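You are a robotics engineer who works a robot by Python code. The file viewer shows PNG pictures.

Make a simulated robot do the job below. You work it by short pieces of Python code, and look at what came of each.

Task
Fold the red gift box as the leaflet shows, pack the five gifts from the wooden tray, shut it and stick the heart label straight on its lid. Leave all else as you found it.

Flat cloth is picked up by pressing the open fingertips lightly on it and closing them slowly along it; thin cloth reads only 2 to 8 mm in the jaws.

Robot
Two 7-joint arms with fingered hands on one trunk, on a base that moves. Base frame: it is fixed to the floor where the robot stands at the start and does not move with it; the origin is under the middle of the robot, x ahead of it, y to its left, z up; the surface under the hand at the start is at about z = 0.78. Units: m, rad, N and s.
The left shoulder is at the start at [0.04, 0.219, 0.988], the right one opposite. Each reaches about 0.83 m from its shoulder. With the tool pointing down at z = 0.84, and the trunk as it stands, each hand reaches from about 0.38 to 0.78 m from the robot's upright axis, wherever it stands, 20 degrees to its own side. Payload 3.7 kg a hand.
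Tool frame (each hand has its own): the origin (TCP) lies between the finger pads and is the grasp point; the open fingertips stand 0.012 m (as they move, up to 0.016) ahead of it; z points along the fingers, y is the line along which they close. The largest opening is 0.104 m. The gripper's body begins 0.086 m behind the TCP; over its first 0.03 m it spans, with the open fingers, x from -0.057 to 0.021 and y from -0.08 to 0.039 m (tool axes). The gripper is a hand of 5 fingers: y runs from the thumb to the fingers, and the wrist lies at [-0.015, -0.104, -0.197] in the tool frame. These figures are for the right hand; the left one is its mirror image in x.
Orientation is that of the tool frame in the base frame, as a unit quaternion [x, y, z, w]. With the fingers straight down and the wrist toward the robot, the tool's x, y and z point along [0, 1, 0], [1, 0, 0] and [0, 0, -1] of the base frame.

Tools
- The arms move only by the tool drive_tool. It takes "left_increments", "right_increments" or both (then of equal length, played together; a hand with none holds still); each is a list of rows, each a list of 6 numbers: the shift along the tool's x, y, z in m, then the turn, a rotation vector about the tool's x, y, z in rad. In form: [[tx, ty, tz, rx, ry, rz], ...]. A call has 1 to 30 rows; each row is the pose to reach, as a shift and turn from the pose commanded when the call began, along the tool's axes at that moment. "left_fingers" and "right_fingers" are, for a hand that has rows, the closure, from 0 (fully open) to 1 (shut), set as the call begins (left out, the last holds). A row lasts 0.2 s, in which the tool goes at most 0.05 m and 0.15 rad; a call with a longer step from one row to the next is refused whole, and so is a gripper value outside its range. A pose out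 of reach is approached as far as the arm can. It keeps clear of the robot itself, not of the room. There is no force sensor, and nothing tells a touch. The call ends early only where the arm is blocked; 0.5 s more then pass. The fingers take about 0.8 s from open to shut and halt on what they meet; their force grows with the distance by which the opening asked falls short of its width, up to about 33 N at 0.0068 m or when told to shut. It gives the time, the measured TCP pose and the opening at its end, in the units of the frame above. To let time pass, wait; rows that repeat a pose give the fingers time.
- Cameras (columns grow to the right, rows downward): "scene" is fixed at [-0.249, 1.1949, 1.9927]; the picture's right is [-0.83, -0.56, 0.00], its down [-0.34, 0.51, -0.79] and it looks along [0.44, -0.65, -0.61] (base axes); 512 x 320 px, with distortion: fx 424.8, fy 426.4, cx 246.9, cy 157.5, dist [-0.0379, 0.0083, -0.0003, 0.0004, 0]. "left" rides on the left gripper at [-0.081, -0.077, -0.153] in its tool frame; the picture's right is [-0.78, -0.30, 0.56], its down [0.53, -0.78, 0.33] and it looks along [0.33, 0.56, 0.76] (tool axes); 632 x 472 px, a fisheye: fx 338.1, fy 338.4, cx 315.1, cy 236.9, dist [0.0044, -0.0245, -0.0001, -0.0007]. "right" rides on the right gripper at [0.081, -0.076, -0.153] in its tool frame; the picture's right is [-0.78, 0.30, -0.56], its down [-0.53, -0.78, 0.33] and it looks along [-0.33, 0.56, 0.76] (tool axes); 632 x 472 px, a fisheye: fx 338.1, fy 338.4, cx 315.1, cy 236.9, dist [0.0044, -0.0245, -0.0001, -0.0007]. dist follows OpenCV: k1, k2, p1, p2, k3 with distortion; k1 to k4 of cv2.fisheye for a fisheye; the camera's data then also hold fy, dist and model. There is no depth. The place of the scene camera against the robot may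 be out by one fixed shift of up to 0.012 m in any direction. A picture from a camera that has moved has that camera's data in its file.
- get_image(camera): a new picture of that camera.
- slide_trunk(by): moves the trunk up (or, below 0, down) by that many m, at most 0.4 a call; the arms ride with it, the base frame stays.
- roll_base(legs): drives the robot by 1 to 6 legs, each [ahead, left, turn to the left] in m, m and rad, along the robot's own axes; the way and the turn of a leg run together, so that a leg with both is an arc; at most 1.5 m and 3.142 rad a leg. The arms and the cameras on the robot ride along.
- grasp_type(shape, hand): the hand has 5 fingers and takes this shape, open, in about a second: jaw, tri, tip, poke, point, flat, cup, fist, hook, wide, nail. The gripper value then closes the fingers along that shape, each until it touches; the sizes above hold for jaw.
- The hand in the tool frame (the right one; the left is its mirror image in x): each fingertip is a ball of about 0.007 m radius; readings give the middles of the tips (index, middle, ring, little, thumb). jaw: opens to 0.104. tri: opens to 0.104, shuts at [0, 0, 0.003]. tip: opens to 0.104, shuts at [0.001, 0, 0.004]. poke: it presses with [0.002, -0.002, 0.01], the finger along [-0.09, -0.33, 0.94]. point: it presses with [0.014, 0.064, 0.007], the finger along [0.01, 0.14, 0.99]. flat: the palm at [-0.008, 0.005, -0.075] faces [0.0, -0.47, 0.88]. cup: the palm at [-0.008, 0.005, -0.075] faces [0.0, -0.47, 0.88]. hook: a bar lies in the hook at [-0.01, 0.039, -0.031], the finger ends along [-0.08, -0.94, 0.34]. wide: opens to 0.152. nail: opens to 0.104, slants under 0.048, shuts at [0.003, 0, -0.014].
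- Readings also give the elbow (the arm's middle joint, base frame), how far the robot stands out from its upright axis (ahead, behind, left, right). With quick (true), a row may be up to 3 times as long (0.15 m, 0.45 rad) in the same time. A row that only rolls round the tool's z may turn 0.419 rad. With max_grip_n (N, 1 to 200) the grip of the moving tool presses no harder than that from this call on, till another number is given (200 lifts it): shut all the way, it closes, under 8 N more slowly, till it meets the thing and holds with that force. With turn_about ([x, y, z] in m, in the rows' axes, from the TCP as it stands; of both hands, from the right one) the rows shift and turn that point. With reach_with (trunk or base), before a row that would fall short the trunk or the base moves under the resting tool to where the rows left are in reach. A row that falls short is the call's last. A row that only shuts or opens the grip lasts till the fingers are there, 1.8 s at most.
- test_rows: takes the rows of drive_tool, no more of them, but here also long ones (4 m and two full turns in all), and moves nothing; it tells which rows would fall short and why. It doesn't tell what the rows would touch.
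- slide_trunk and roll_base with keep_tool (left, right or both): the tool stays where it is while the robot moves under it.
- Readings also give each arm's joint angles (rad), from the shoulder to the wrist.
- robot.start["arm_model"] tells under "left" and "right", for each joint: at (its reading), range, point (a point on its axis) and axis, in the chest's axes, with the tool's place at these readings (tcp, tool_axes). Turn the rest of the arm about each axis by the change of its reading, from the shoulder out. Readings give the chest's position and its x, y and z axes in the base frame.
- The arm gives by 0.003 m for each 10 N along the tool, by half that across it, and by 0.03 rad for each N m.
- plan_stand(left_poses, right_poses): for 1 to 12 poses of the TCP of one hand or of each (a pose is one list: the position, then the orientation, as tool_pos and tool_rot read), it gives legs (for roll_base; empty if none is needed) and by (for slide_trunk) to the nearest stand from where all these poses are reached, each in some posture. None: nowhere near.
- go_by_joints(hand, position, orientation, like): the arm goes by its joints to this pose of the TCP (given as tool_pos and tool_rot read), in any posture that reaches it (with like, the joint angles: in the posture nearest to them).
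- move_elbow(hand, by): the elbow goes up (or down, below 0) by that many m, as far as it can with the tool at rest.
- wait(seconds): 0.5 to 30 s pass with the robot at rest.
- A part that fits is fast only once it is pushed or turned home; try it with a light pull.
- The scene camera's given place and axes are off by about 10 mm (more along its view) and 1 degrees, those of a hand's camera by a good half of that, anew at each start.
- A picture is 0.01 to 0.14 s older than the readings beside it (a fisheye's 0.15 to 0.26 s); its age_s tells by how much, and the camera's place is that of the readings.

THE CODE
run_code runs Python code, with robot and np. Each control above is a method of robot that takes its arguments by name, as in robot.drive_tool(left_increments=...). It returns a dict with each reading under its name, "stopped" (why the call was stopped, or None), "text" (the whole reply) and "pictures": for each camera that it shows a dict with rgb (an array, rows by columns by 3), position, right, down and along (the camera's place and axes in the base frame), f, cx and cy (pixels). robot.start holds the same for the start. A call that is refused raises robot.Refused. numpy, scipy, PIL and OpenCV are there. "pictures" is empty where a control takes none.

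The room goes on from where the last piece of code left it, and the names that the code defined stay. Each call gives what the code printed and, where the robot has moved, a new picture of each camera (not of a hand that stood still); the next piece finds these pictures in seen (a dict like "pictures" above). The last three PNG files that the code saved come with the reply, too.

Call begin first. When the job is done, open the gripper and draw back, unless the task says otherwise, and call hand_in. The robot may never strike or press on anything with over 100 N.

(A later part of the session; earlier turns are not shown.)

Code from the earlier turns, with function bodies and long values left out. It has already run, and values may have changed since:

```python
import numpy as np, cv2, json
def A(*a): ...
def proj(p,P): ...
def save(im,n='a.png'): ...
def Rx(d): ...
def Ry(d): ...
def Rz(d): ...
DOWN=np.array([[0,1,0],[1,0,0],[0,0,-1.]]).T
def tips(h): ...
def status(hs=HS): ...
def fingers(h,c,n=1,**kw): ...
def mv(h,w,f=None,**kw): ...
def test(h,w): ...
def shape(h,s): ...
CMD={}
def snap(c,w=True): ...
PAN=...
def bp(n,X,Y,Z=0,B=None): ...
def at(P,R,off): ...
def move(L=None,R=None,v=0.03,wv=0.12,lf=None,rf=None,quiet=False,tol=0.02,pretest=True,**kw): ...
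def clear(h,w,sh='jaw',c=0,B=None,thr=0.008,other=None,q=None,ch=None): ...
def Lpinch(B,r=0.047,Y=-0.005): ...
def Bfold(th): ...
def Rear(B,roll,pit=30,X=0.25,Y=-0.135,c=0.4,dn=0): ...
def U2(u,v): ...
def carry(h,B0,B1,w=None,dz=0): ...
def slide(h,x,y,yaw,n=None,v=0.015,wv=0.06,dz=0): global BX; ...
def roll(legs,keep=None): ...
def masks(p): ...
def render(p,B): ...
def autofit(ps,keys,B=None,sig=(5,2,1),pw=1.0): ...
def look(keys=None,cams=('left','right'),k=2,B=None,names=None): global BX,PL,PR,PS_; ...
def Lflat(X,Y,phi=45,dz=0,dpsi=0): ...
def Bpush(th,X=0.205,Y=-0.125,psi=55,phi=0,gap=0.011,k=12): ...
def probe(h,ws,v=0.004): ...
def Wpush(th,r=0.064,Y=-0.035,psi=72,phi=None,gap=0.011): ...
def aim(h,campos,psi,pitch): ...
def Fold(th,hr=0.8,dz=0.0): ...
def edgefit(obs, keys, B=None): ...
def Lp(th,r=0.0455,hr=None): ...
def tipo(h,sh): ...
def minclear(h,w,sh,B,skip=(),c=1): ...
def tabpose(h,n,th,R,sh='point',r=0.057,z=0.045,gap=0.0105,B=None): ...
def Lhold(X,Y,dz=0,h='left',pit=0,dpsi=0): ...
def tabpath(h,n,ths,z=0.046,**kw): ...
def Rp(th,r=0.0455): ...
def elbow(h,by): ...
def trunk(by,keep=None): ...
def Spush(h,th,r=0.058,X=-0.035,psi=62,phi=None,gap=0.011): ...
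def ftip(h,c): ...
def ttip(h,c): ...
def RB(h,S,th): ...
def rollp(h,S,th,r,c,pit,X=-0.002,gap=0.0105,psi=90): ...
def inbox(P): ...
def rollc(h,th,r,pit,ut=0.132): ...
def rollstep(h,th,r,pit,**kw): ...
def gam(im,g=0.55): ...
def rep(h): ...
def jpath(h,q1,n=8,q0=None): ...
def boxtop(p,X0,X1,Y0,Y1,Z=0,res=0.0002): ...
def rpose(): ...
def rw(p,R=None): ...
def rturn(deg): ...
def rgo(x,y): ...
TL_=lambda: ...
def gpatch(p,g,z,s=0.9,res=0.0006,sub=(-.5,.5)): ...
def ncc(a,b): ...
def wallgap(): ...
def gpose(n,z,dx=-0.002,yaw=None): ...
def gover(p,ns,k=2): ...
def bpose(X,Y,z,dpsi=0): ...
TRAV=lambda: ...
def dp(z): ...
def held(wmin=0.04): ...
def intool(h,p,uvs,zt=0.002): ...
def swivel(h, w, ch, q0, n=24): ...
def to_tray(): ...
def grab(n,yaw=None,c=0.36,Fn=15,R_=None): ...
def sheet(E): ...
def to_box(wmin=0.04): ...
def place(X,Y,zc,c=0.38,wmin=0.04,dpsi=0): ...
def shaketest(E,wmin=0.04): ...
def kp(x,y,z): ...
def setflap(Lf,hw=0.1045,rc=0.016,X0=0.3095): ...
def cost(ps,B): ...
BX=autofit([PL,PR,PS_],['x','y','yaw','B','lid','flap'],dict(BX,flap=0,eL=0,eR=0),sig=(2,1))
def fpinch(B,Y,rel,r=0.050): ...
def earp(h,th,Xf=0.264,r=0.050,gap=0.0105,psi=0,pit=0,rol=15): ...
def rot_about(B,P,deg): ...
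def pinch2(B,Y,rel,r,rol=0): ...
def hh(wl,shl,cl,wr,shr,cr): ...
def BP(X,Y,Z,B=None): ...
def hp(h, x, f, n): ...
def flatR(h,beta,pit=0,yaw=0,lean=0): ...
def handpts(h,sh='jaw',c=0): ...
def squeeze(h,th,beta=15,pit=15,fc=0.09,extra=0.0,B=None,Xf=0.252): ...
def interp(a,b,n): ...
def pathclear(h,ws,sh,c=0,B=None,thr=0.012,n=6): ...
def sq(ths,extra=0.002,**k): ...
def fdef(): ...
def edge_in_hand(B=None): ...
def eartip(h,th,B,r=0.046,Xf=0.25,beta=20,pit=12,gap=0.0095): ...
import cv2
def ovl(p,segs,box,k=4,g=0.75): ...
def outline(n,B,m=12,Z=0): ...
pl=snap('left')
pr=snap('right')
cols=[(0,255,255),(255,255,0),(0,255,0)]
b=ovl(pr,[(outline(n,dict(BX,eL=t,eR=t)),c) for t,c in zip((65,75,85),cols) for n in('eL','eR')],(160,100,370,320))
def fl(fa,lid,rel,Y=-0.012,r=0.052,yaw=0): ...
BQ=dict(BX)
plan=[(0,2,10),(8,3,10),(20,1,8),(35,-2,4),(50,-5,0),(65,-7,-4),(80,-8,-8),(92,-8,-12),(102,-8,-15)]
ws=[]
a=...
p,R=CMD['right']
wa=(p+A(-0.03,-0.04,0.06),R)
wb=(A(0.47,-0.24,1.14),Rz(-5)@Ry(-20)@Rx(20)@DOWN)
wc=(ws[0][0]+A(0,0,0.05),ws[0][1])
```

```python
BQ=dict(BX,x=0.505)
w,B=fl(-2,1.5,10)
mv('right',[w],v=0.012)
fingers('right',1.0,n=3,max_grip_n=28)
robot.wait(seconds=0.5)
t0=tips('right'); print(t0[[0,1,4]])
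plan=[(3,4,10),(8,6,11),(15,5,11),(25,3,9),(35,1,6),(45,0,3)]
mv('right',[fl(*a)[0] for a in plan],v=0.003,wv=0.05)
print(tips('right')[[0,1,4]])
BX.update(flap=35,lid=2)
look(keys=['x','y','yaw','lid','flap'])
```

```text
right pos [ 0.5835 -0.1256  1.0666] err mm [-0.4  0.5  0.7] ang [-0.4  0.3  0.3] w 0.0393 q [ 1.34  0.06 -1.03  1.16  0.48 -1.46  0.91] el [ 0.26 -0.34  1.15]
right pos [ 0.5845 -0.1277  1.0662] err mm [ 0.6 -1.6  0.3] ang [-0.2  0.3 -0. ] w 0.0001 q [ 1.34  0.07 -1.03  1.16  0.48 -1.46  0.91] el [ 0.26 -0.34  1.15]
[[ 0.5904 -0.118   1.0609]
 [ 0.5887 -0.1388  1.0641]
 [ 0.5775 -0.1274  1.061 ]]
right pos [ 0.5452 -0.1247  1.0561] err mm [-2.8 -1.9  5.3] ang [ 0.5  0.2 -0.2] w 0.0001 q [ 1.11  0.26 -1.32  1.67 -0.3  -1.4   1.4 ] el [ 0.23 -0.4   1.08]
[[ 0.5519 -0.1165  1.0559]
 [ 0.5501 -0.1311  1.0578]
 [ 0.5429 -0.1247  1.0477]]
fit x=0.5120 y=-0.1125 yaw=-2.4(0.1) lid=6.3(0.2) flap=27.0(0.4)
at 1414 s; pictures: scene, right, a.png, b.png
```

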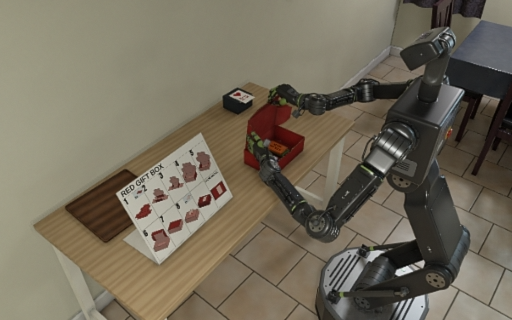

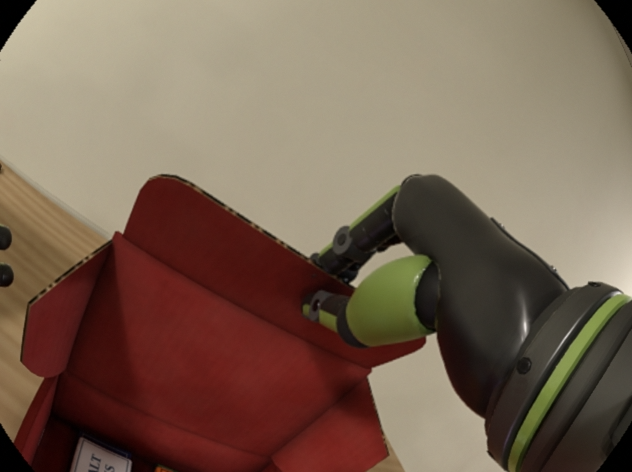

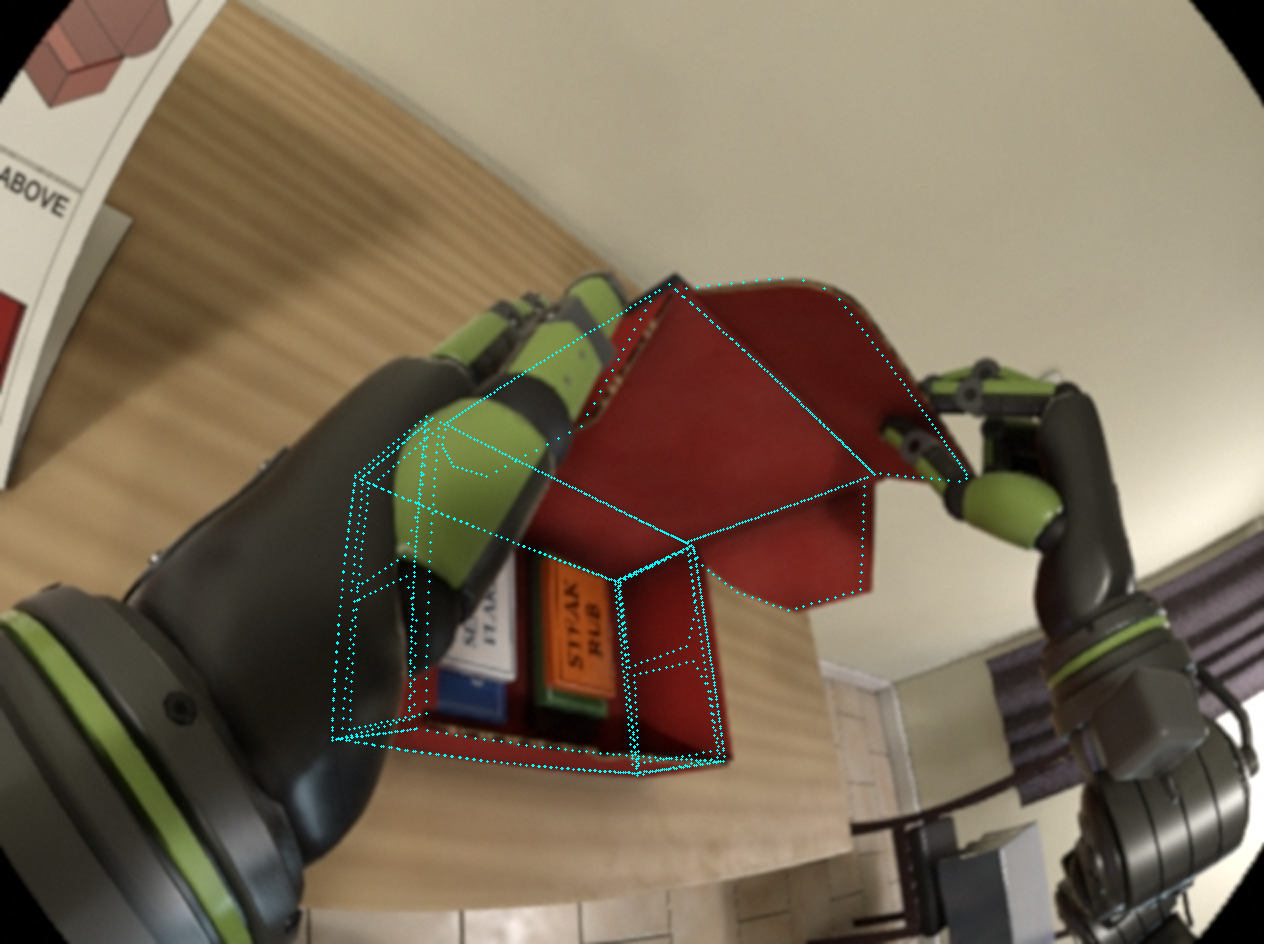

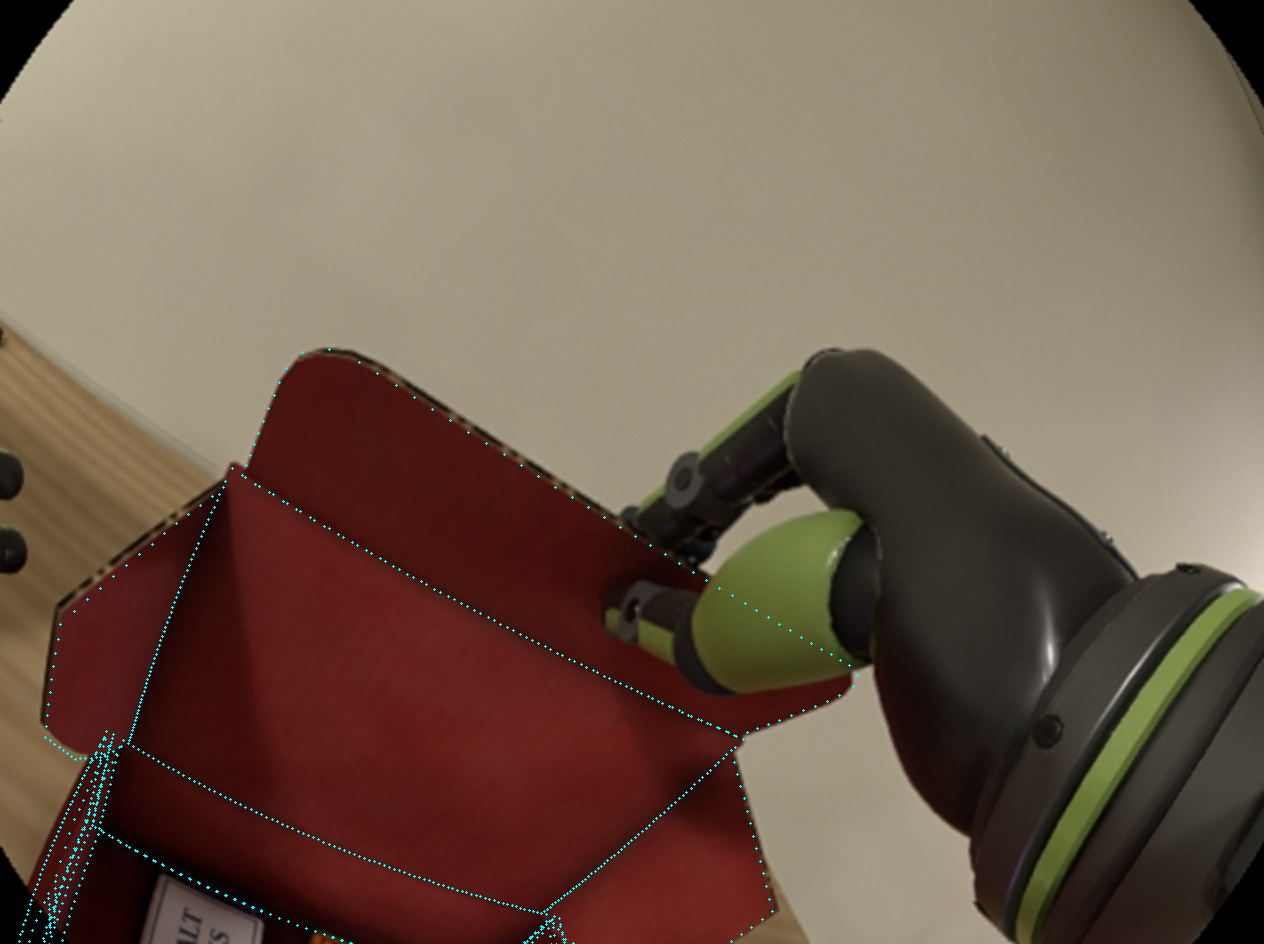

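```python
BQ=dict(BX,yaw=-3.5)
Yp=(Rz(-BQ['yaw'])@(CMD['right'][0]-A(BQ['x'],BQ['y'],0)))[1]; print(Yp)
plan=[(50,1,1),(57,0,-1),(65,-1,-4),(72,-1.5,-6),(80,-2,-8)]
ws=[fl(*a,Y=Yp)[0] for a in plan]
print(CMD['right'][0],[np.round(w[0],4) for w in ws])
mv('right',ws,v=0.003,wv=0.05)
print(tips('right')[[0,1,4]])
BX.update(flap=70,lid=1)
look(keys=['x','y','yaw','lid','flap'])
```

```text
-0.008142921124082422
[ 0.548  -0.1228  1.0508] [array([ 0.5491, -0.1229,  1.0467]), array([ 0.5482, -0.1229,  1.0422]), array([ 0.5474, -0.1228,  1.0365]), array([ 0.5461, -0.1227,  1.0308]), array([ 0.5452, -0.1227,  1.0239])]
right pos [ 0.5435 -0.1246  1.0311] err mm [-1.7 -1.9  7.2] ang [ 0.2 -0.6  0.2] w 0.0001 q [ 0.98  0.26 -1.49  1.53 -0.89 -1.34  1.76] el [ 0.21 -0.4   1.04]
[[ 0.5502 -0.1164  1.0339]
 [ 0.5488 -0.1309  1.034 ]
 [ 0.5435 -0.1235  1.023 ]]
fit x=0.5116 y=-0.1135 yaw=-1.8(0.2) lid=-1.0(0.3) flap=71.0(0.4)
at 1417 s; pictures: scene, right, a.png, b.png
```

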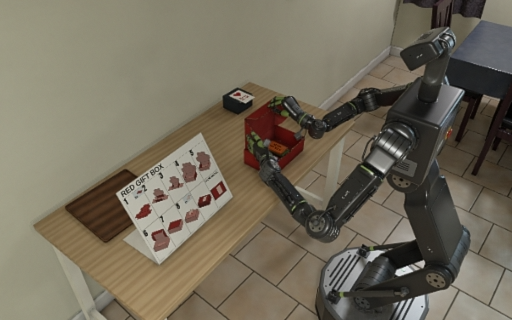

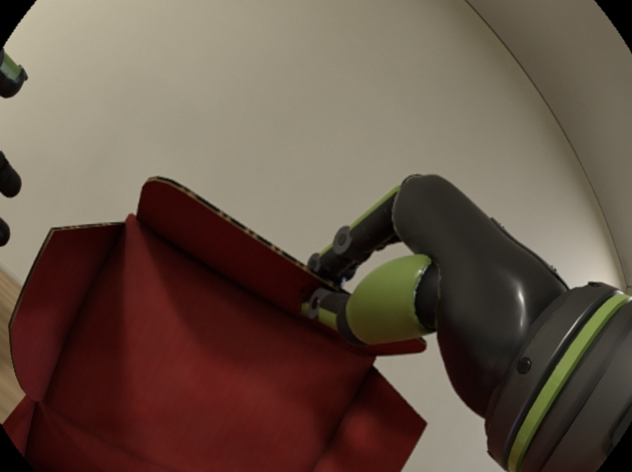

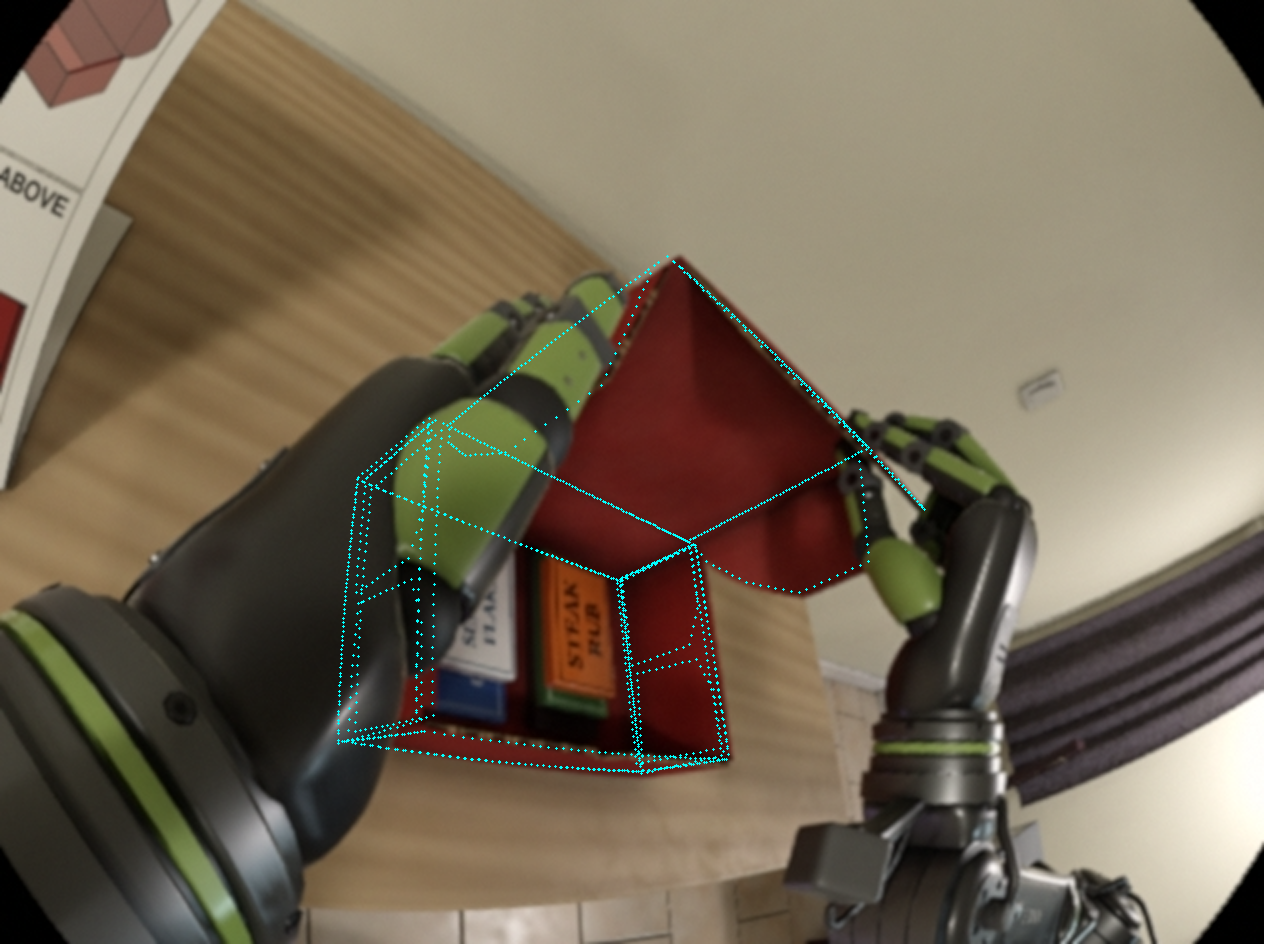

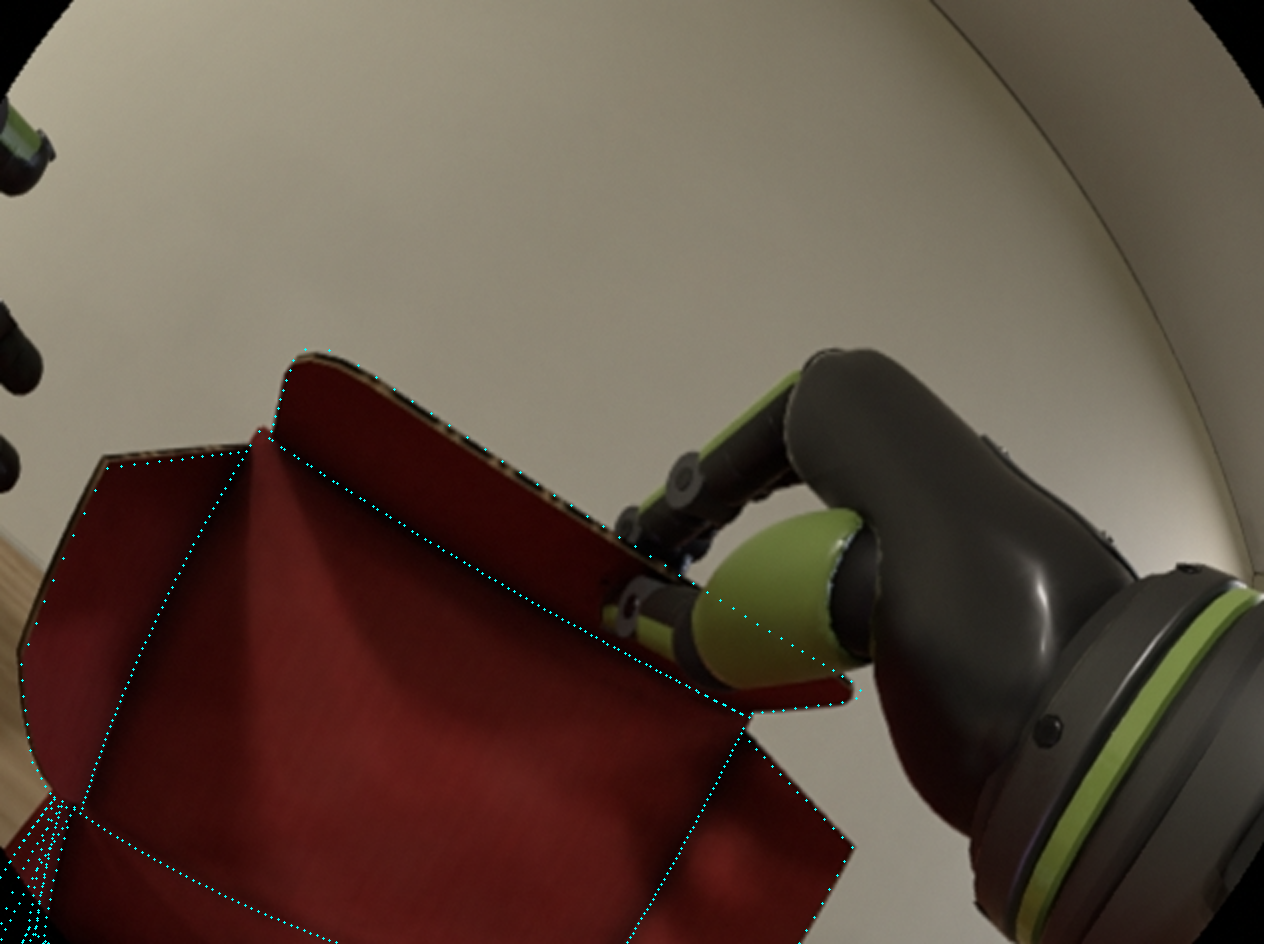

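```python
plan=[(88,-2,-11),(95,-2,-14),(102,-2,-17),(108,-2,-20)]
ws=[fl(*a,Y=Yp) for a in plan]
print([clear('right',w,'tri',0.97,B=B,thr=0.015) for w,B in ws])
mv('right',[w for w,B in ws],v=0.003,wv=0.05)
print(tips('right')[[0,1,4]])
BX.update(flap=100,lid=-1)
look(keys=['x','y','yaw','lid','flap'])
```

```text
['i-flap:-1 m-flap:-1 r-flap:12 t-flap:-1', 'i-flap:-2 m-flap:-2 r-flap:12 t-flap:-2', 'i-flap:-2 m-flap:-2 r-flap:13 t-flap:-2', 'i-flap:-2 m-flap:-2 r-flap:13 t-flap:-2']
right pos [ 0.5434 -0.1245  1.0056] err mm [-1.5 -1.8  8. ] ang [ 0.4 -1.2  0.2] w 0.0001 q [ 0.93  0.16 -1.62  1.2  -1.24 -1.46  2.09] el [ 0.2  -0.36  1.02]
[[ 0.5491 -0.1163  1.0101]
 [ 0.5468 -0.1346  1.0115]
 [ 0.5458 -0.1235  0.9978]]
fit x=0.5116 y=-0.1124 yaw=-2.4(0.2) lid=-2.1(0.3) flap=99.9(0.4)
at 1420 s; pictures: scene, right, a.png, b.png
```

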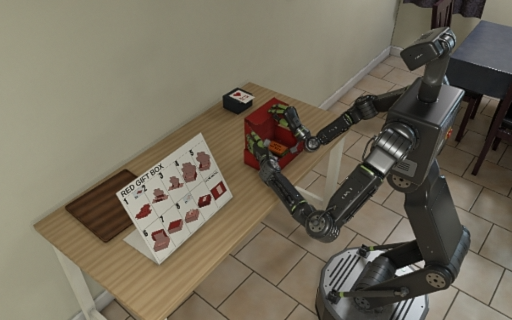

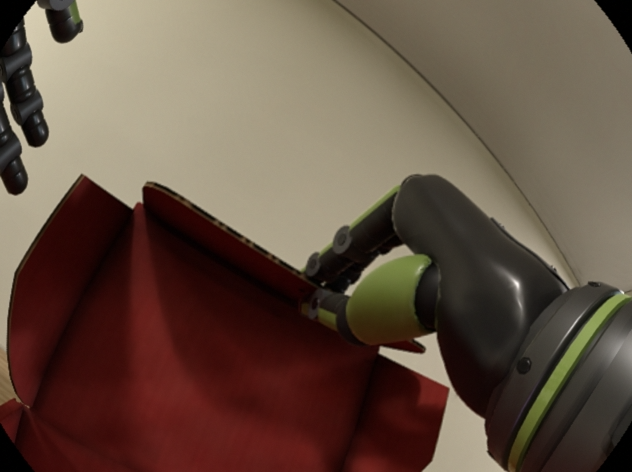

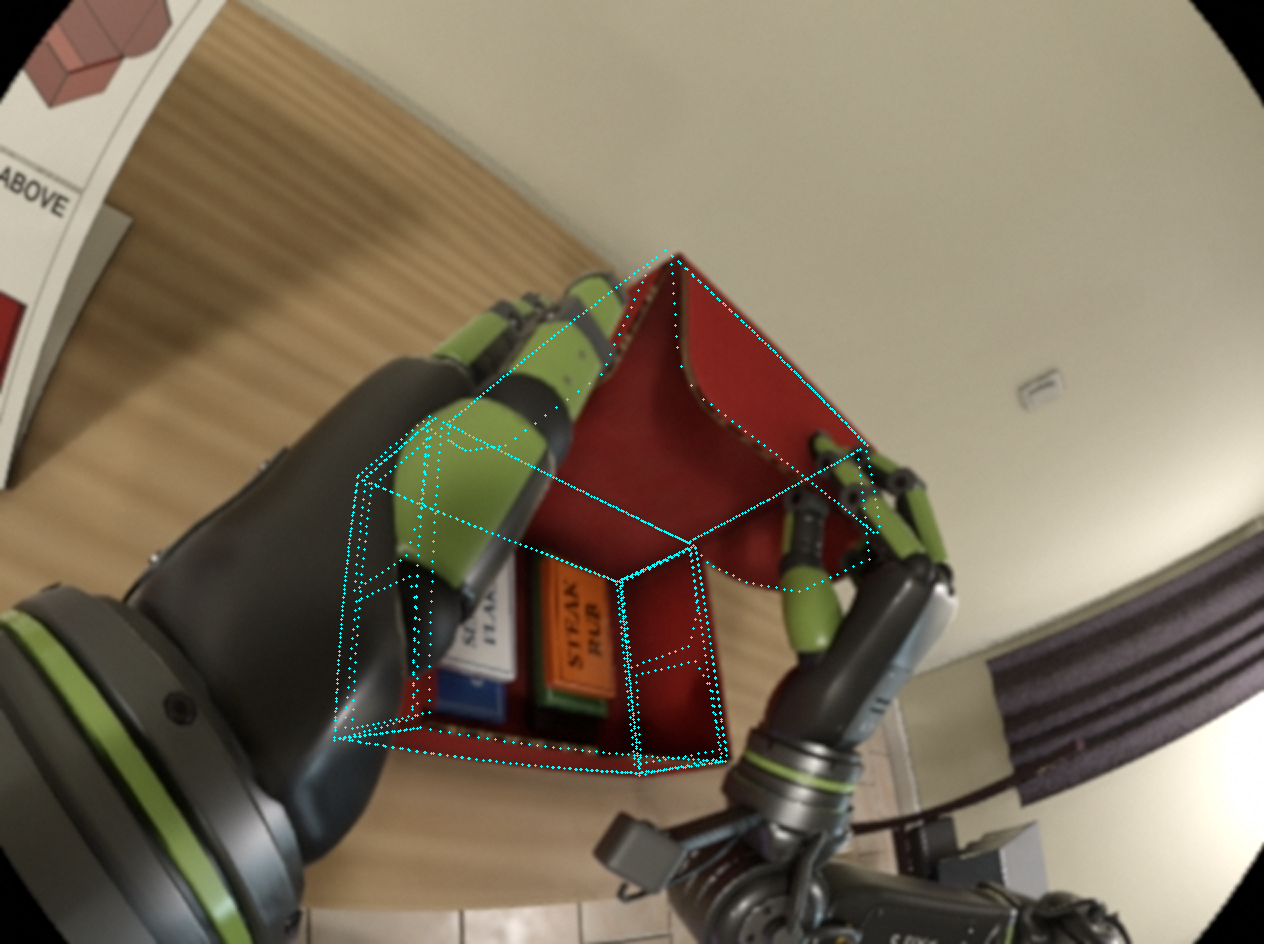

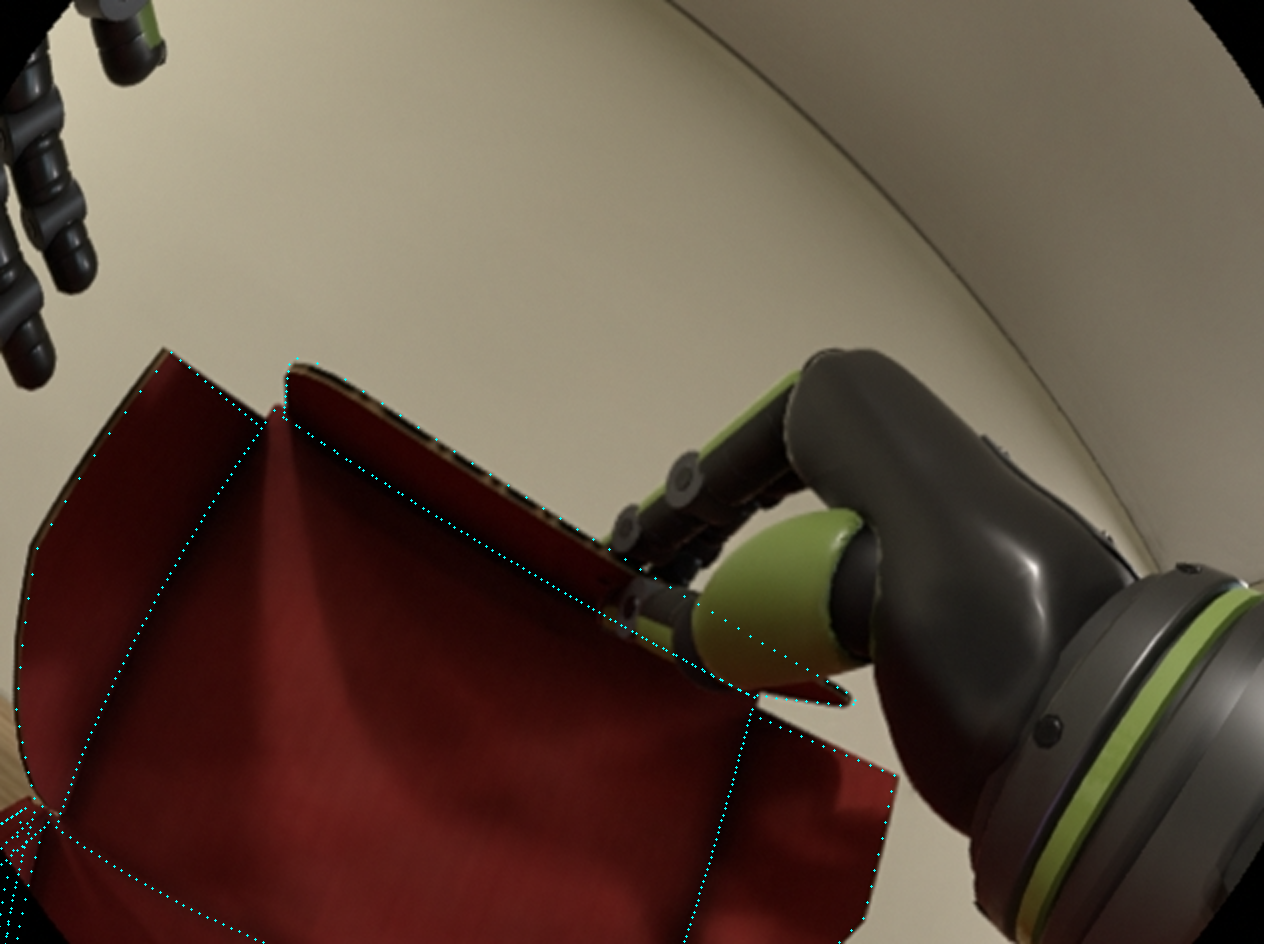

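```python
plan=[(98,-1,-15),(88,0,-10),(78,0,-5),(70,0,0)]
mv('right',[fl(*a,Y=Yp)[0] for a in plan],v=0.005,wv=0.07)
fingers('right',0.55,n=3)
p,R=CMD['right']
mv('right',[(p-R[:,2]*0.05,R)],v=0.015)
BX.update(flap=67,lid=0)
look(keys=['x','y','yaw','lid','flap'])
```

```text
right pos [ 0.5422 -0.1247  1.0334] err mm [ 0.1 -2.2  2.4] ang [0.1 0.1 0.2] w 0.0001 q [ 0.98  0.27 -1.48  1.56 -0.88 -1.34  1.73] el [ 0.21 -0.4   1.04]
right pos [ 0.5416 -0.1241  1.0316] err mm [-0.5 -1.6  0.6] ang [-0.1  0.1  0.3] w 0.0471 q [ 0.98  0.27 -1.48  1.56 -0.88 -1.34  1.73] el [ 0.21 -0.4   1.04]
right pos [ 0.4955 -0.1201  1.0492] err mm [-0.  -0.5  0.3] ang [-0.1  0.1  0.3] w 0.0471 q [ 0.96  0.3  -1.49  1.76 -0.88 -1.45  1.61] el [ 0.2  -0.41  1.04]
fit x=0.5118 y=-0.1117 yaw=-2.7(0.2) lid=0.4(0.3) flap=67.9(0.4)
at 1427 s; pictures: scene, right, a.png, b.png
```

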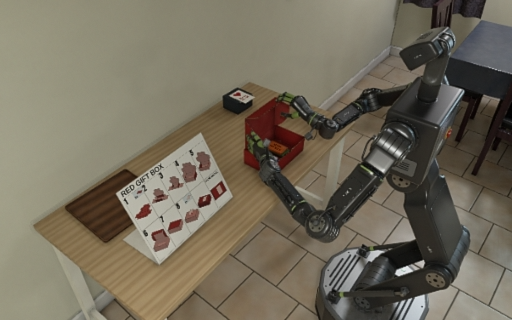

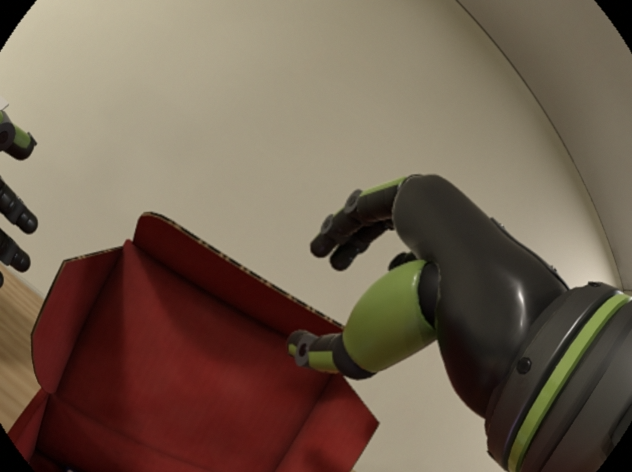

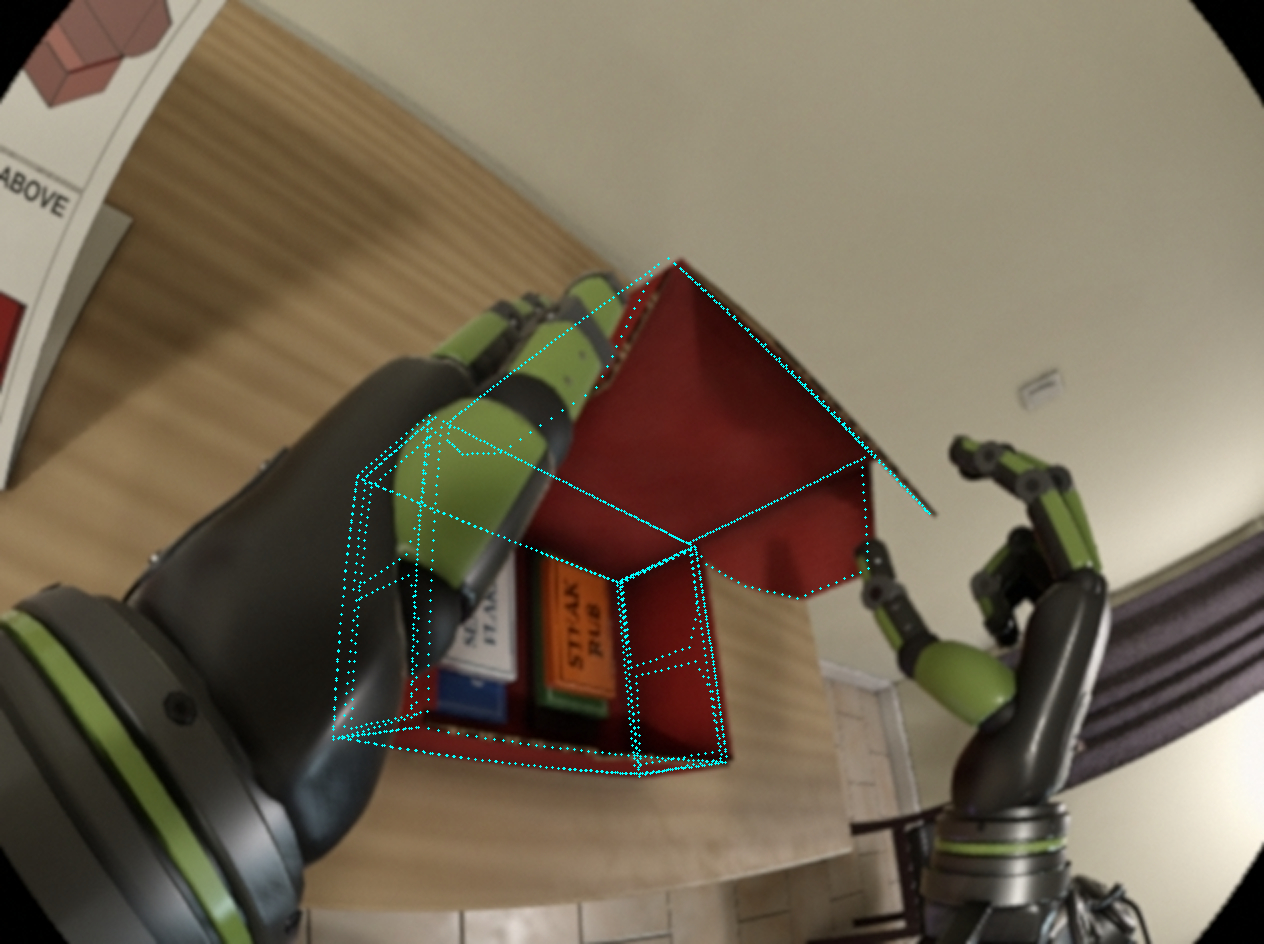

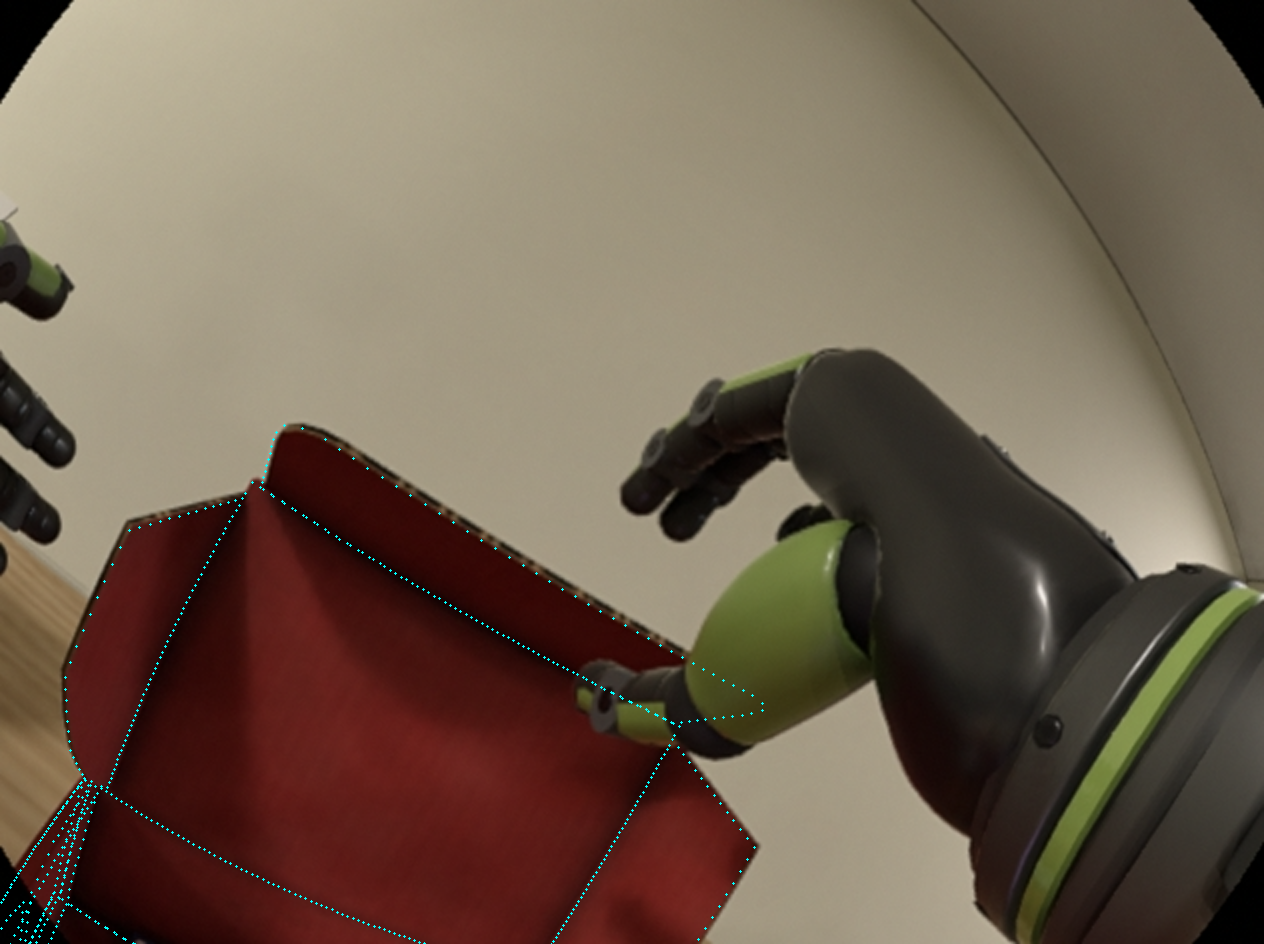

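```python
BX.update(x=0.5118,y=-0.1112,yaw=-2.9)
BQ=dict(BX)
CK=dict(r=0.031,Xf=0.268,beta=26,pit=28)
def cl(h,phi,th,**k): 
    kk=dict(CK); kk.update(k)
    return eartip(h,th,dict(BQ,lid=phi),**kk)
for h in ('left','right'):
    for phi,th in ((0,40),(0,74),(0,100),(20,100),(40,100),(55,98),(62,98)):
        w=cl(h,phi,th); print(h,phi,th,np.round(w[0],3),clear(h,w,'flat',0,B=dict(BQ,lid=phi,eL=max(th,74),eR=max(th,74)),thr=0.008))
p,R=CMD['right']
w1=(p+A(-0.05,-0.10,0.0),R)
wR=cl('right',0,40); wR0=(wR[0]+A(-0.03,-0.035,0.02),wR[1])
wL=cl('left',0,40); wL0=(wL[0]+A(-0.02,0.02,0.01),wL[1])
print(pathclear('right',[w1],'tri',0.55),pathclear('right',[w1,wR0,wR],'flat'),pathclear('left',[wL0,wL],'flat'))
print(test('right',[w1,wR0,wR]+[cl('right',ph,100) for ph in (0,30,60)]))
print(test('left',[wL0,wL]+[cl('left',ph,100) for ph in (0,30,60)]))
```

```text
left 0 40 [ 0.495 -0.     1.017] 
left 0 74 [ 0.48  -0.012  1.018] i-eL:0 m-eL:0 r-eL:3
left 0 100 [ 0.474 -0.025  1.018] i-eL:0 m-eL:0
left 20 100 [ 0.438 -0.023  1.001] i-eL:-2 m-eL:0
left 40 100 [ 0.409 -0.022  0.972] i-eL:-3 m-eL:0
left 55 98 [ 0.396 -0.02   0.945] i-lid:5 i-eL:-3 m-eL:0
left 62 98 [ 0.392 -0.02   0.932] i-lid:4 i-eL:-3 m-eL:0 r-tFL:7 r-SL:5 r-TL:4 l-SL:7
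right 0 40 [ 0.484 -0.22   1.017] 
right 0 74 [ 0.47  -0.207  1.018] i-eR:0 m-eR:0 r-eR:3
right 0 100 [ 0.466 -0.193  1.018] i-eR:0 m-eR:0
right 20 100 [ 0.429 -0.191  1.001] i-eR:-2 m-eR:0
right 40 100 [ 0.401 -0.19   0.972] i-eR:-3 m-eR:0
right 55 98 [ 0.387 -0.19   0.945] i-lid:5 i-eR:-3 m-eR:0
right 62 98 [ 0.383 -0.19   0.932] i-lid:4 i-eR:-3 m-eR:0 r-tFR:7 r-SR:5 r-TR:4 l-SR:7
[] [] []
every row is in reach
right fingertips at the last pose, as now bent (base frame): [[0.415, -0.189, 0.929], [0.408, -0.192, 0.915], [0.365, -0.249, 0.929], [0.359, -0.257, 0.921], [0.355, -0.184, 0.949]]
every row is in reach
left fingertips at the last pose, as now bent (base frame): [[0.486, 0.003, 0.913], [0.482, 0.0, 0.888], [0.469, 0.014, 0.874], [0.439, 0.027, 0.866], [0.463, 0.018, 0.959]]
at 1427 s; pictures: scene
```

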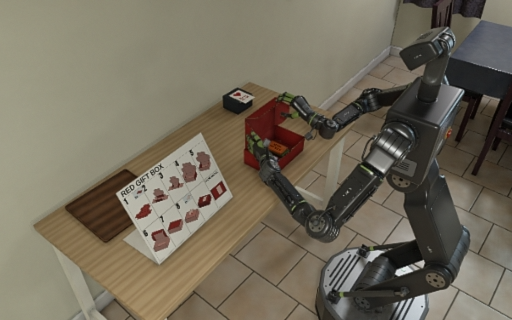

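```python
CK=dict(r=0.031,Xf=0.268,beta=32,pit=10)
for h in ('left',):
    for phi,th in ((0,40),(0,74),(0,100),(20,100),(40,100),(55,98)):
        w=cl(h,phi,th); print(h,phi,th,np.round(w[0],3),clear(h,w,'flat',0,B=dict(BQ,lid=phi,eL=max(th,74),eR=max(th,74)),thr=0.008))
wR=cl('right',0,45); wR0=(wR[0]+A(-0.03,-0.035,0.02),wR[1])
wL=cl('left',0,45); wL0=(wL[0]+A(-0.02,0.02,0.01),wL[1])
c1,c2=pathclear('right',[w1,wR0,wR],'flat',thr=0.006),pathclear('left',[wL0,wL],'flat',thr=0.006)
print(c1,c2)
print(test('right',[w1,wR0,wR]+[cl('right',ph,100) for ph in (0,30,55)])[:40],test('left',[wL0,wL]+[cl('left',ph,100) for ph in (0,30,55)])[:40])
if not c1 and not c2:
    mv('right',[w1],v=0.03)
    shape('right','flat')
    move(L=[wL0],R=[wR0],v=0.03)
    move(L=[wL],R=[wR],v=0.012)
    look(keys=['x','y','yaw','lid','flap'])
```

```text
left 0 40 [0.483 0.016 0.994] 
left 0 74 [0.468 0.005 0.994] i-eL:2 m-eL:0 r-eL:4
left 0 100 [ 0.463 -0.009  0.994] i-eL:5 m-eL:0
left 20 100 [ 0.426 -0.007  0.977] i-eL:3 m-eL:0
left 40 100 [ 0.398 -0.005  0.948] i-eL:2 m-eL:0
left 55 98 [ 0.384 -0.003  0.922] i-eL:2 m-eL:0 l-SL:6 l-TL:7
[] []
every row is in reach
right fingertips a every row is in reach
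left fingertips at
right pos [ 0.4458 -0.2218  1.0489] err mm [ 0.3 -2.2 -0. ] ang [-0.1  0.1  0.1] w 0.0471 q [ 0.91  0.65 -1.52  2.08 -0.92 -1.47  1.65] el [ 0.15 -0.51  1.05]
left pos [0.461  0.0349 1.0054] err mm [ 0.2 -0.3  1.7] ang [ 0.2 -0.1  0.2] w 0.0 q [ 0.42  0.73 -0.38  1.53  2.02 -0.8   0.42] el [0.09 0.32 1.  ]
right pos [ 0.4376 -0.2694  1.0152] err mm [-0.5 -0.6  1.5] ang [-0.1  0.2 -0.1] w 0.0 q [ 1.11  1.07 -1.53  1.63  0.15  0.42  2.72] el [ 0.1  -0.6   1.14]
left pos [0.4799 0.0162 0.9953] err mm [-0.9  1.   1.6] ang [ 0.2 -0.1  0.2] w 0.0 q [ 0.49  0.65 -0.42  1.45  1.98 -0.8   0.4 ] el [0.11 0.3  0.99]
right pos [ 0.4686 -0.233   0.9937] err mm [ 0.5  0.8 -0. ] ang [-0.2  0.2 -0. ] w 0.0 q [ 1.09  0.92 -1.52  1.52  0.16  0.39  2.69] el [ 0.13 -0.57  1.12]
fit x=0.5125 y=-0.1102 yaw=-3.6(0.1) lid=-0.5(0.2) flap=66.8(0.6)
at 1435 s; pictures: scene, right, left, a.png, b.png
```

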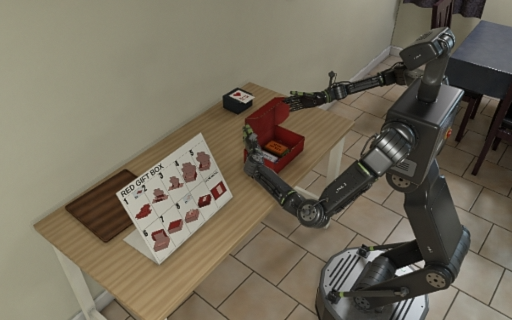

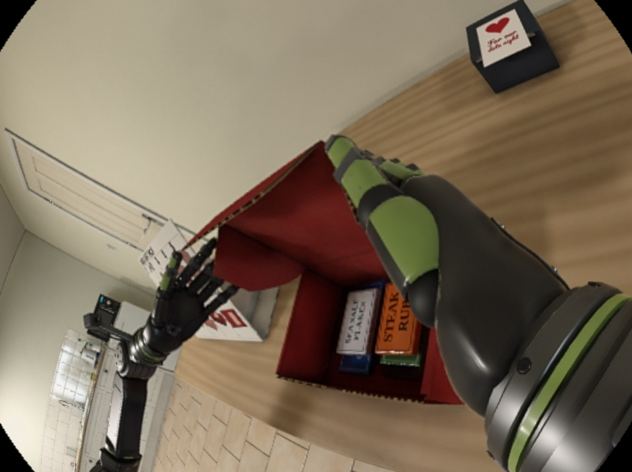

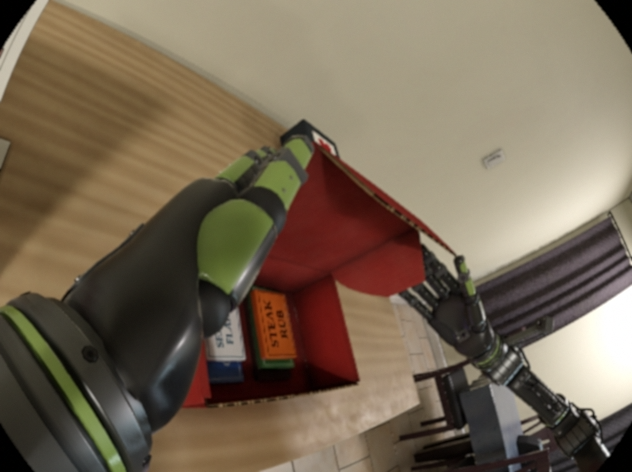

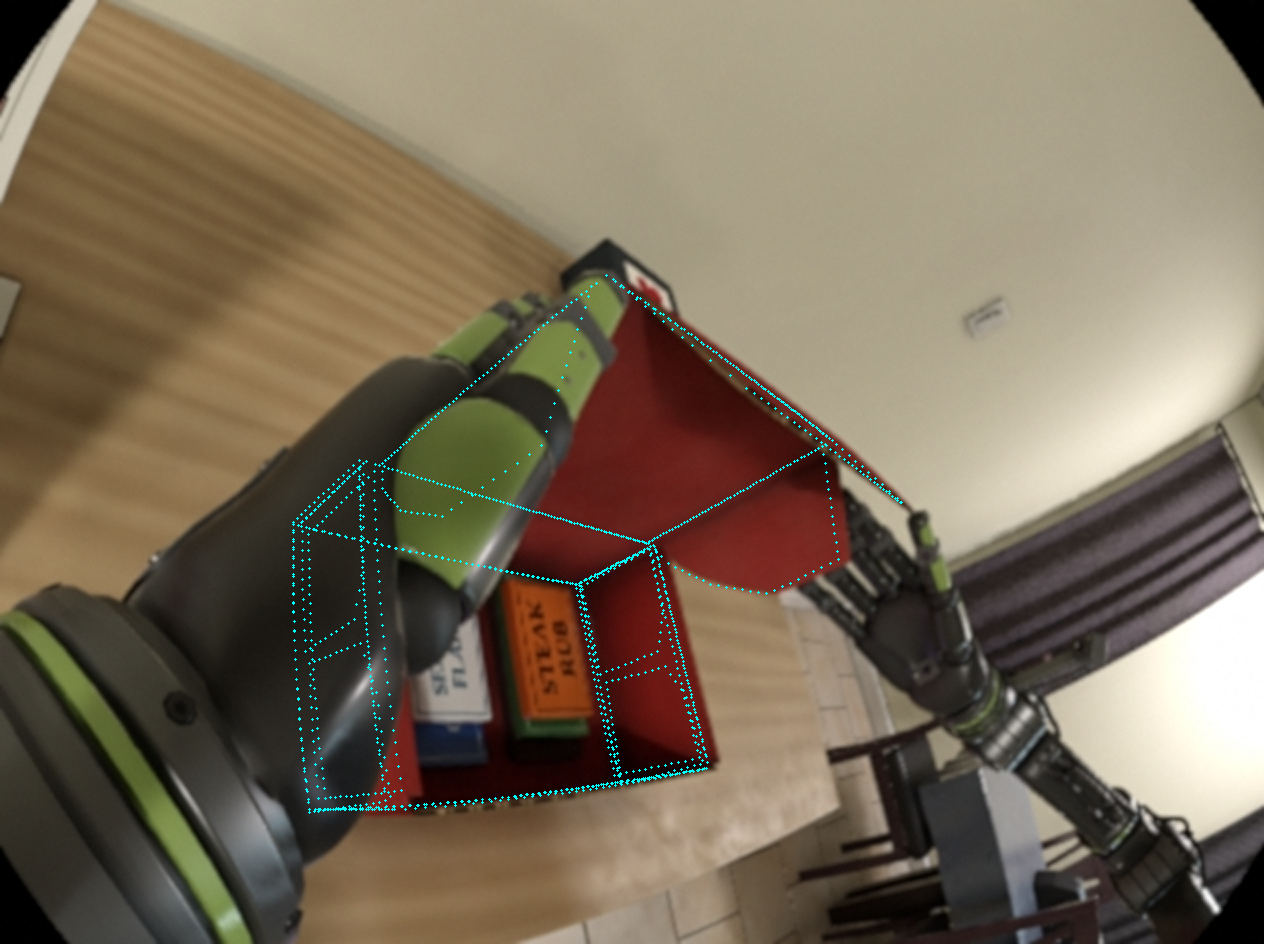

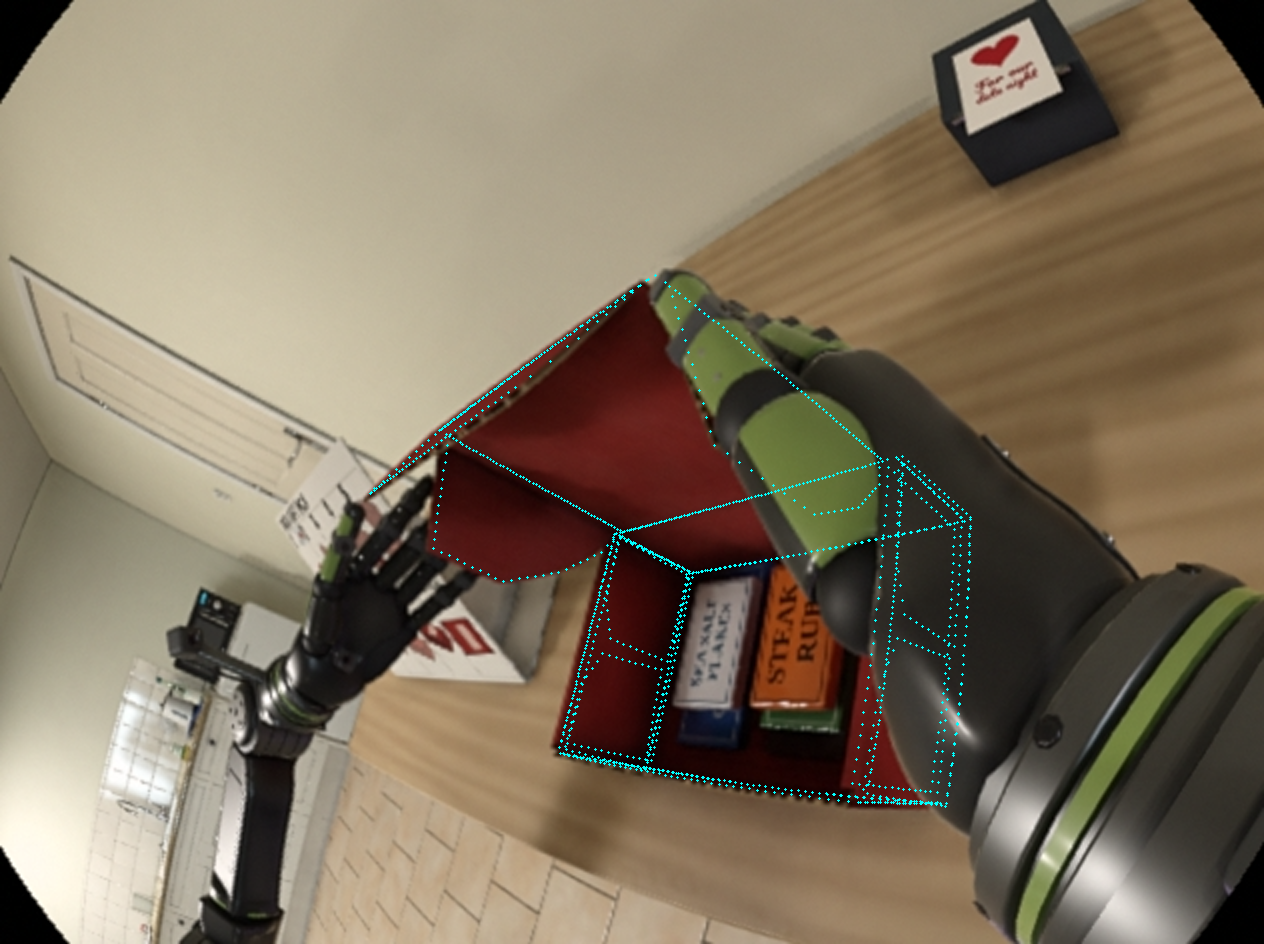

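```python
fdef()
fingers('right',0.0,n=2)
elbow('right',-0.12)
robot.wait(seconds=0.5)
status(); fdef()
print(test('right',[cl('right',ph,100) for ph in (0,30,55)])[:60])
```

```text
right n mm [ 6.2  1.   1.6 -0.1 -0. ] f [104. 115. 106.  81.  59.]
left n mm [2.6 6.6 1.8 4.5 0.5] f [104. 114. 106.  80.  58.]
right pos [ 0.4687 -0.2332  0.9936] err mm [ 0.6  0.6 -0.1] ang [-0.3  0.2  0.1] w 0.0 q [ 1.09  0.92 -1.52  1.52  0.16  0.39  2.69] el [ 0.13 -0.57  1.12]
right pos [ 0.4688 -0.2334  0.9935] err mm [ 0.7  0.4 -0.2] ang [-0.3  0.3  0.2] w 0.0 q [ 0.93  0.9  -1.28  1.51 -0.21  0.39  2.97] el [ 0.12 -0.57  1.09]
left pos [0.4802 0.0164 0.9954] err mm [-0.6  1.2  1.7] ang [ 0.2 -0.1  0.2] w 0.0 q [ 0.49  0.65 -0.42  1.44  1.98 -0.8   0.4 ] el [0.11 0.3  0.99]
right pos [ 0.4688 -0.2334  0.9935] err mm [ 0.7  0.4 -0.2] ang [-0.3  0.3  0.2] w 0.0 q [ 0.93  0.9  -1.28  1.51 -0.21  0.39  2.97] el [ 0.12 -0.57  1.09]
right n mm [ 6.2  1.   1.6 -0.1 -0. ] f [104. 115. 106.  81.  59.]
left n mm [2.6 6.6 1.8 4.5 0.5] f [104. 114. 106.  80.  58.]
every row is in reach
right fingertips at the last pose, as
at 1438 s; pictures: scene
```

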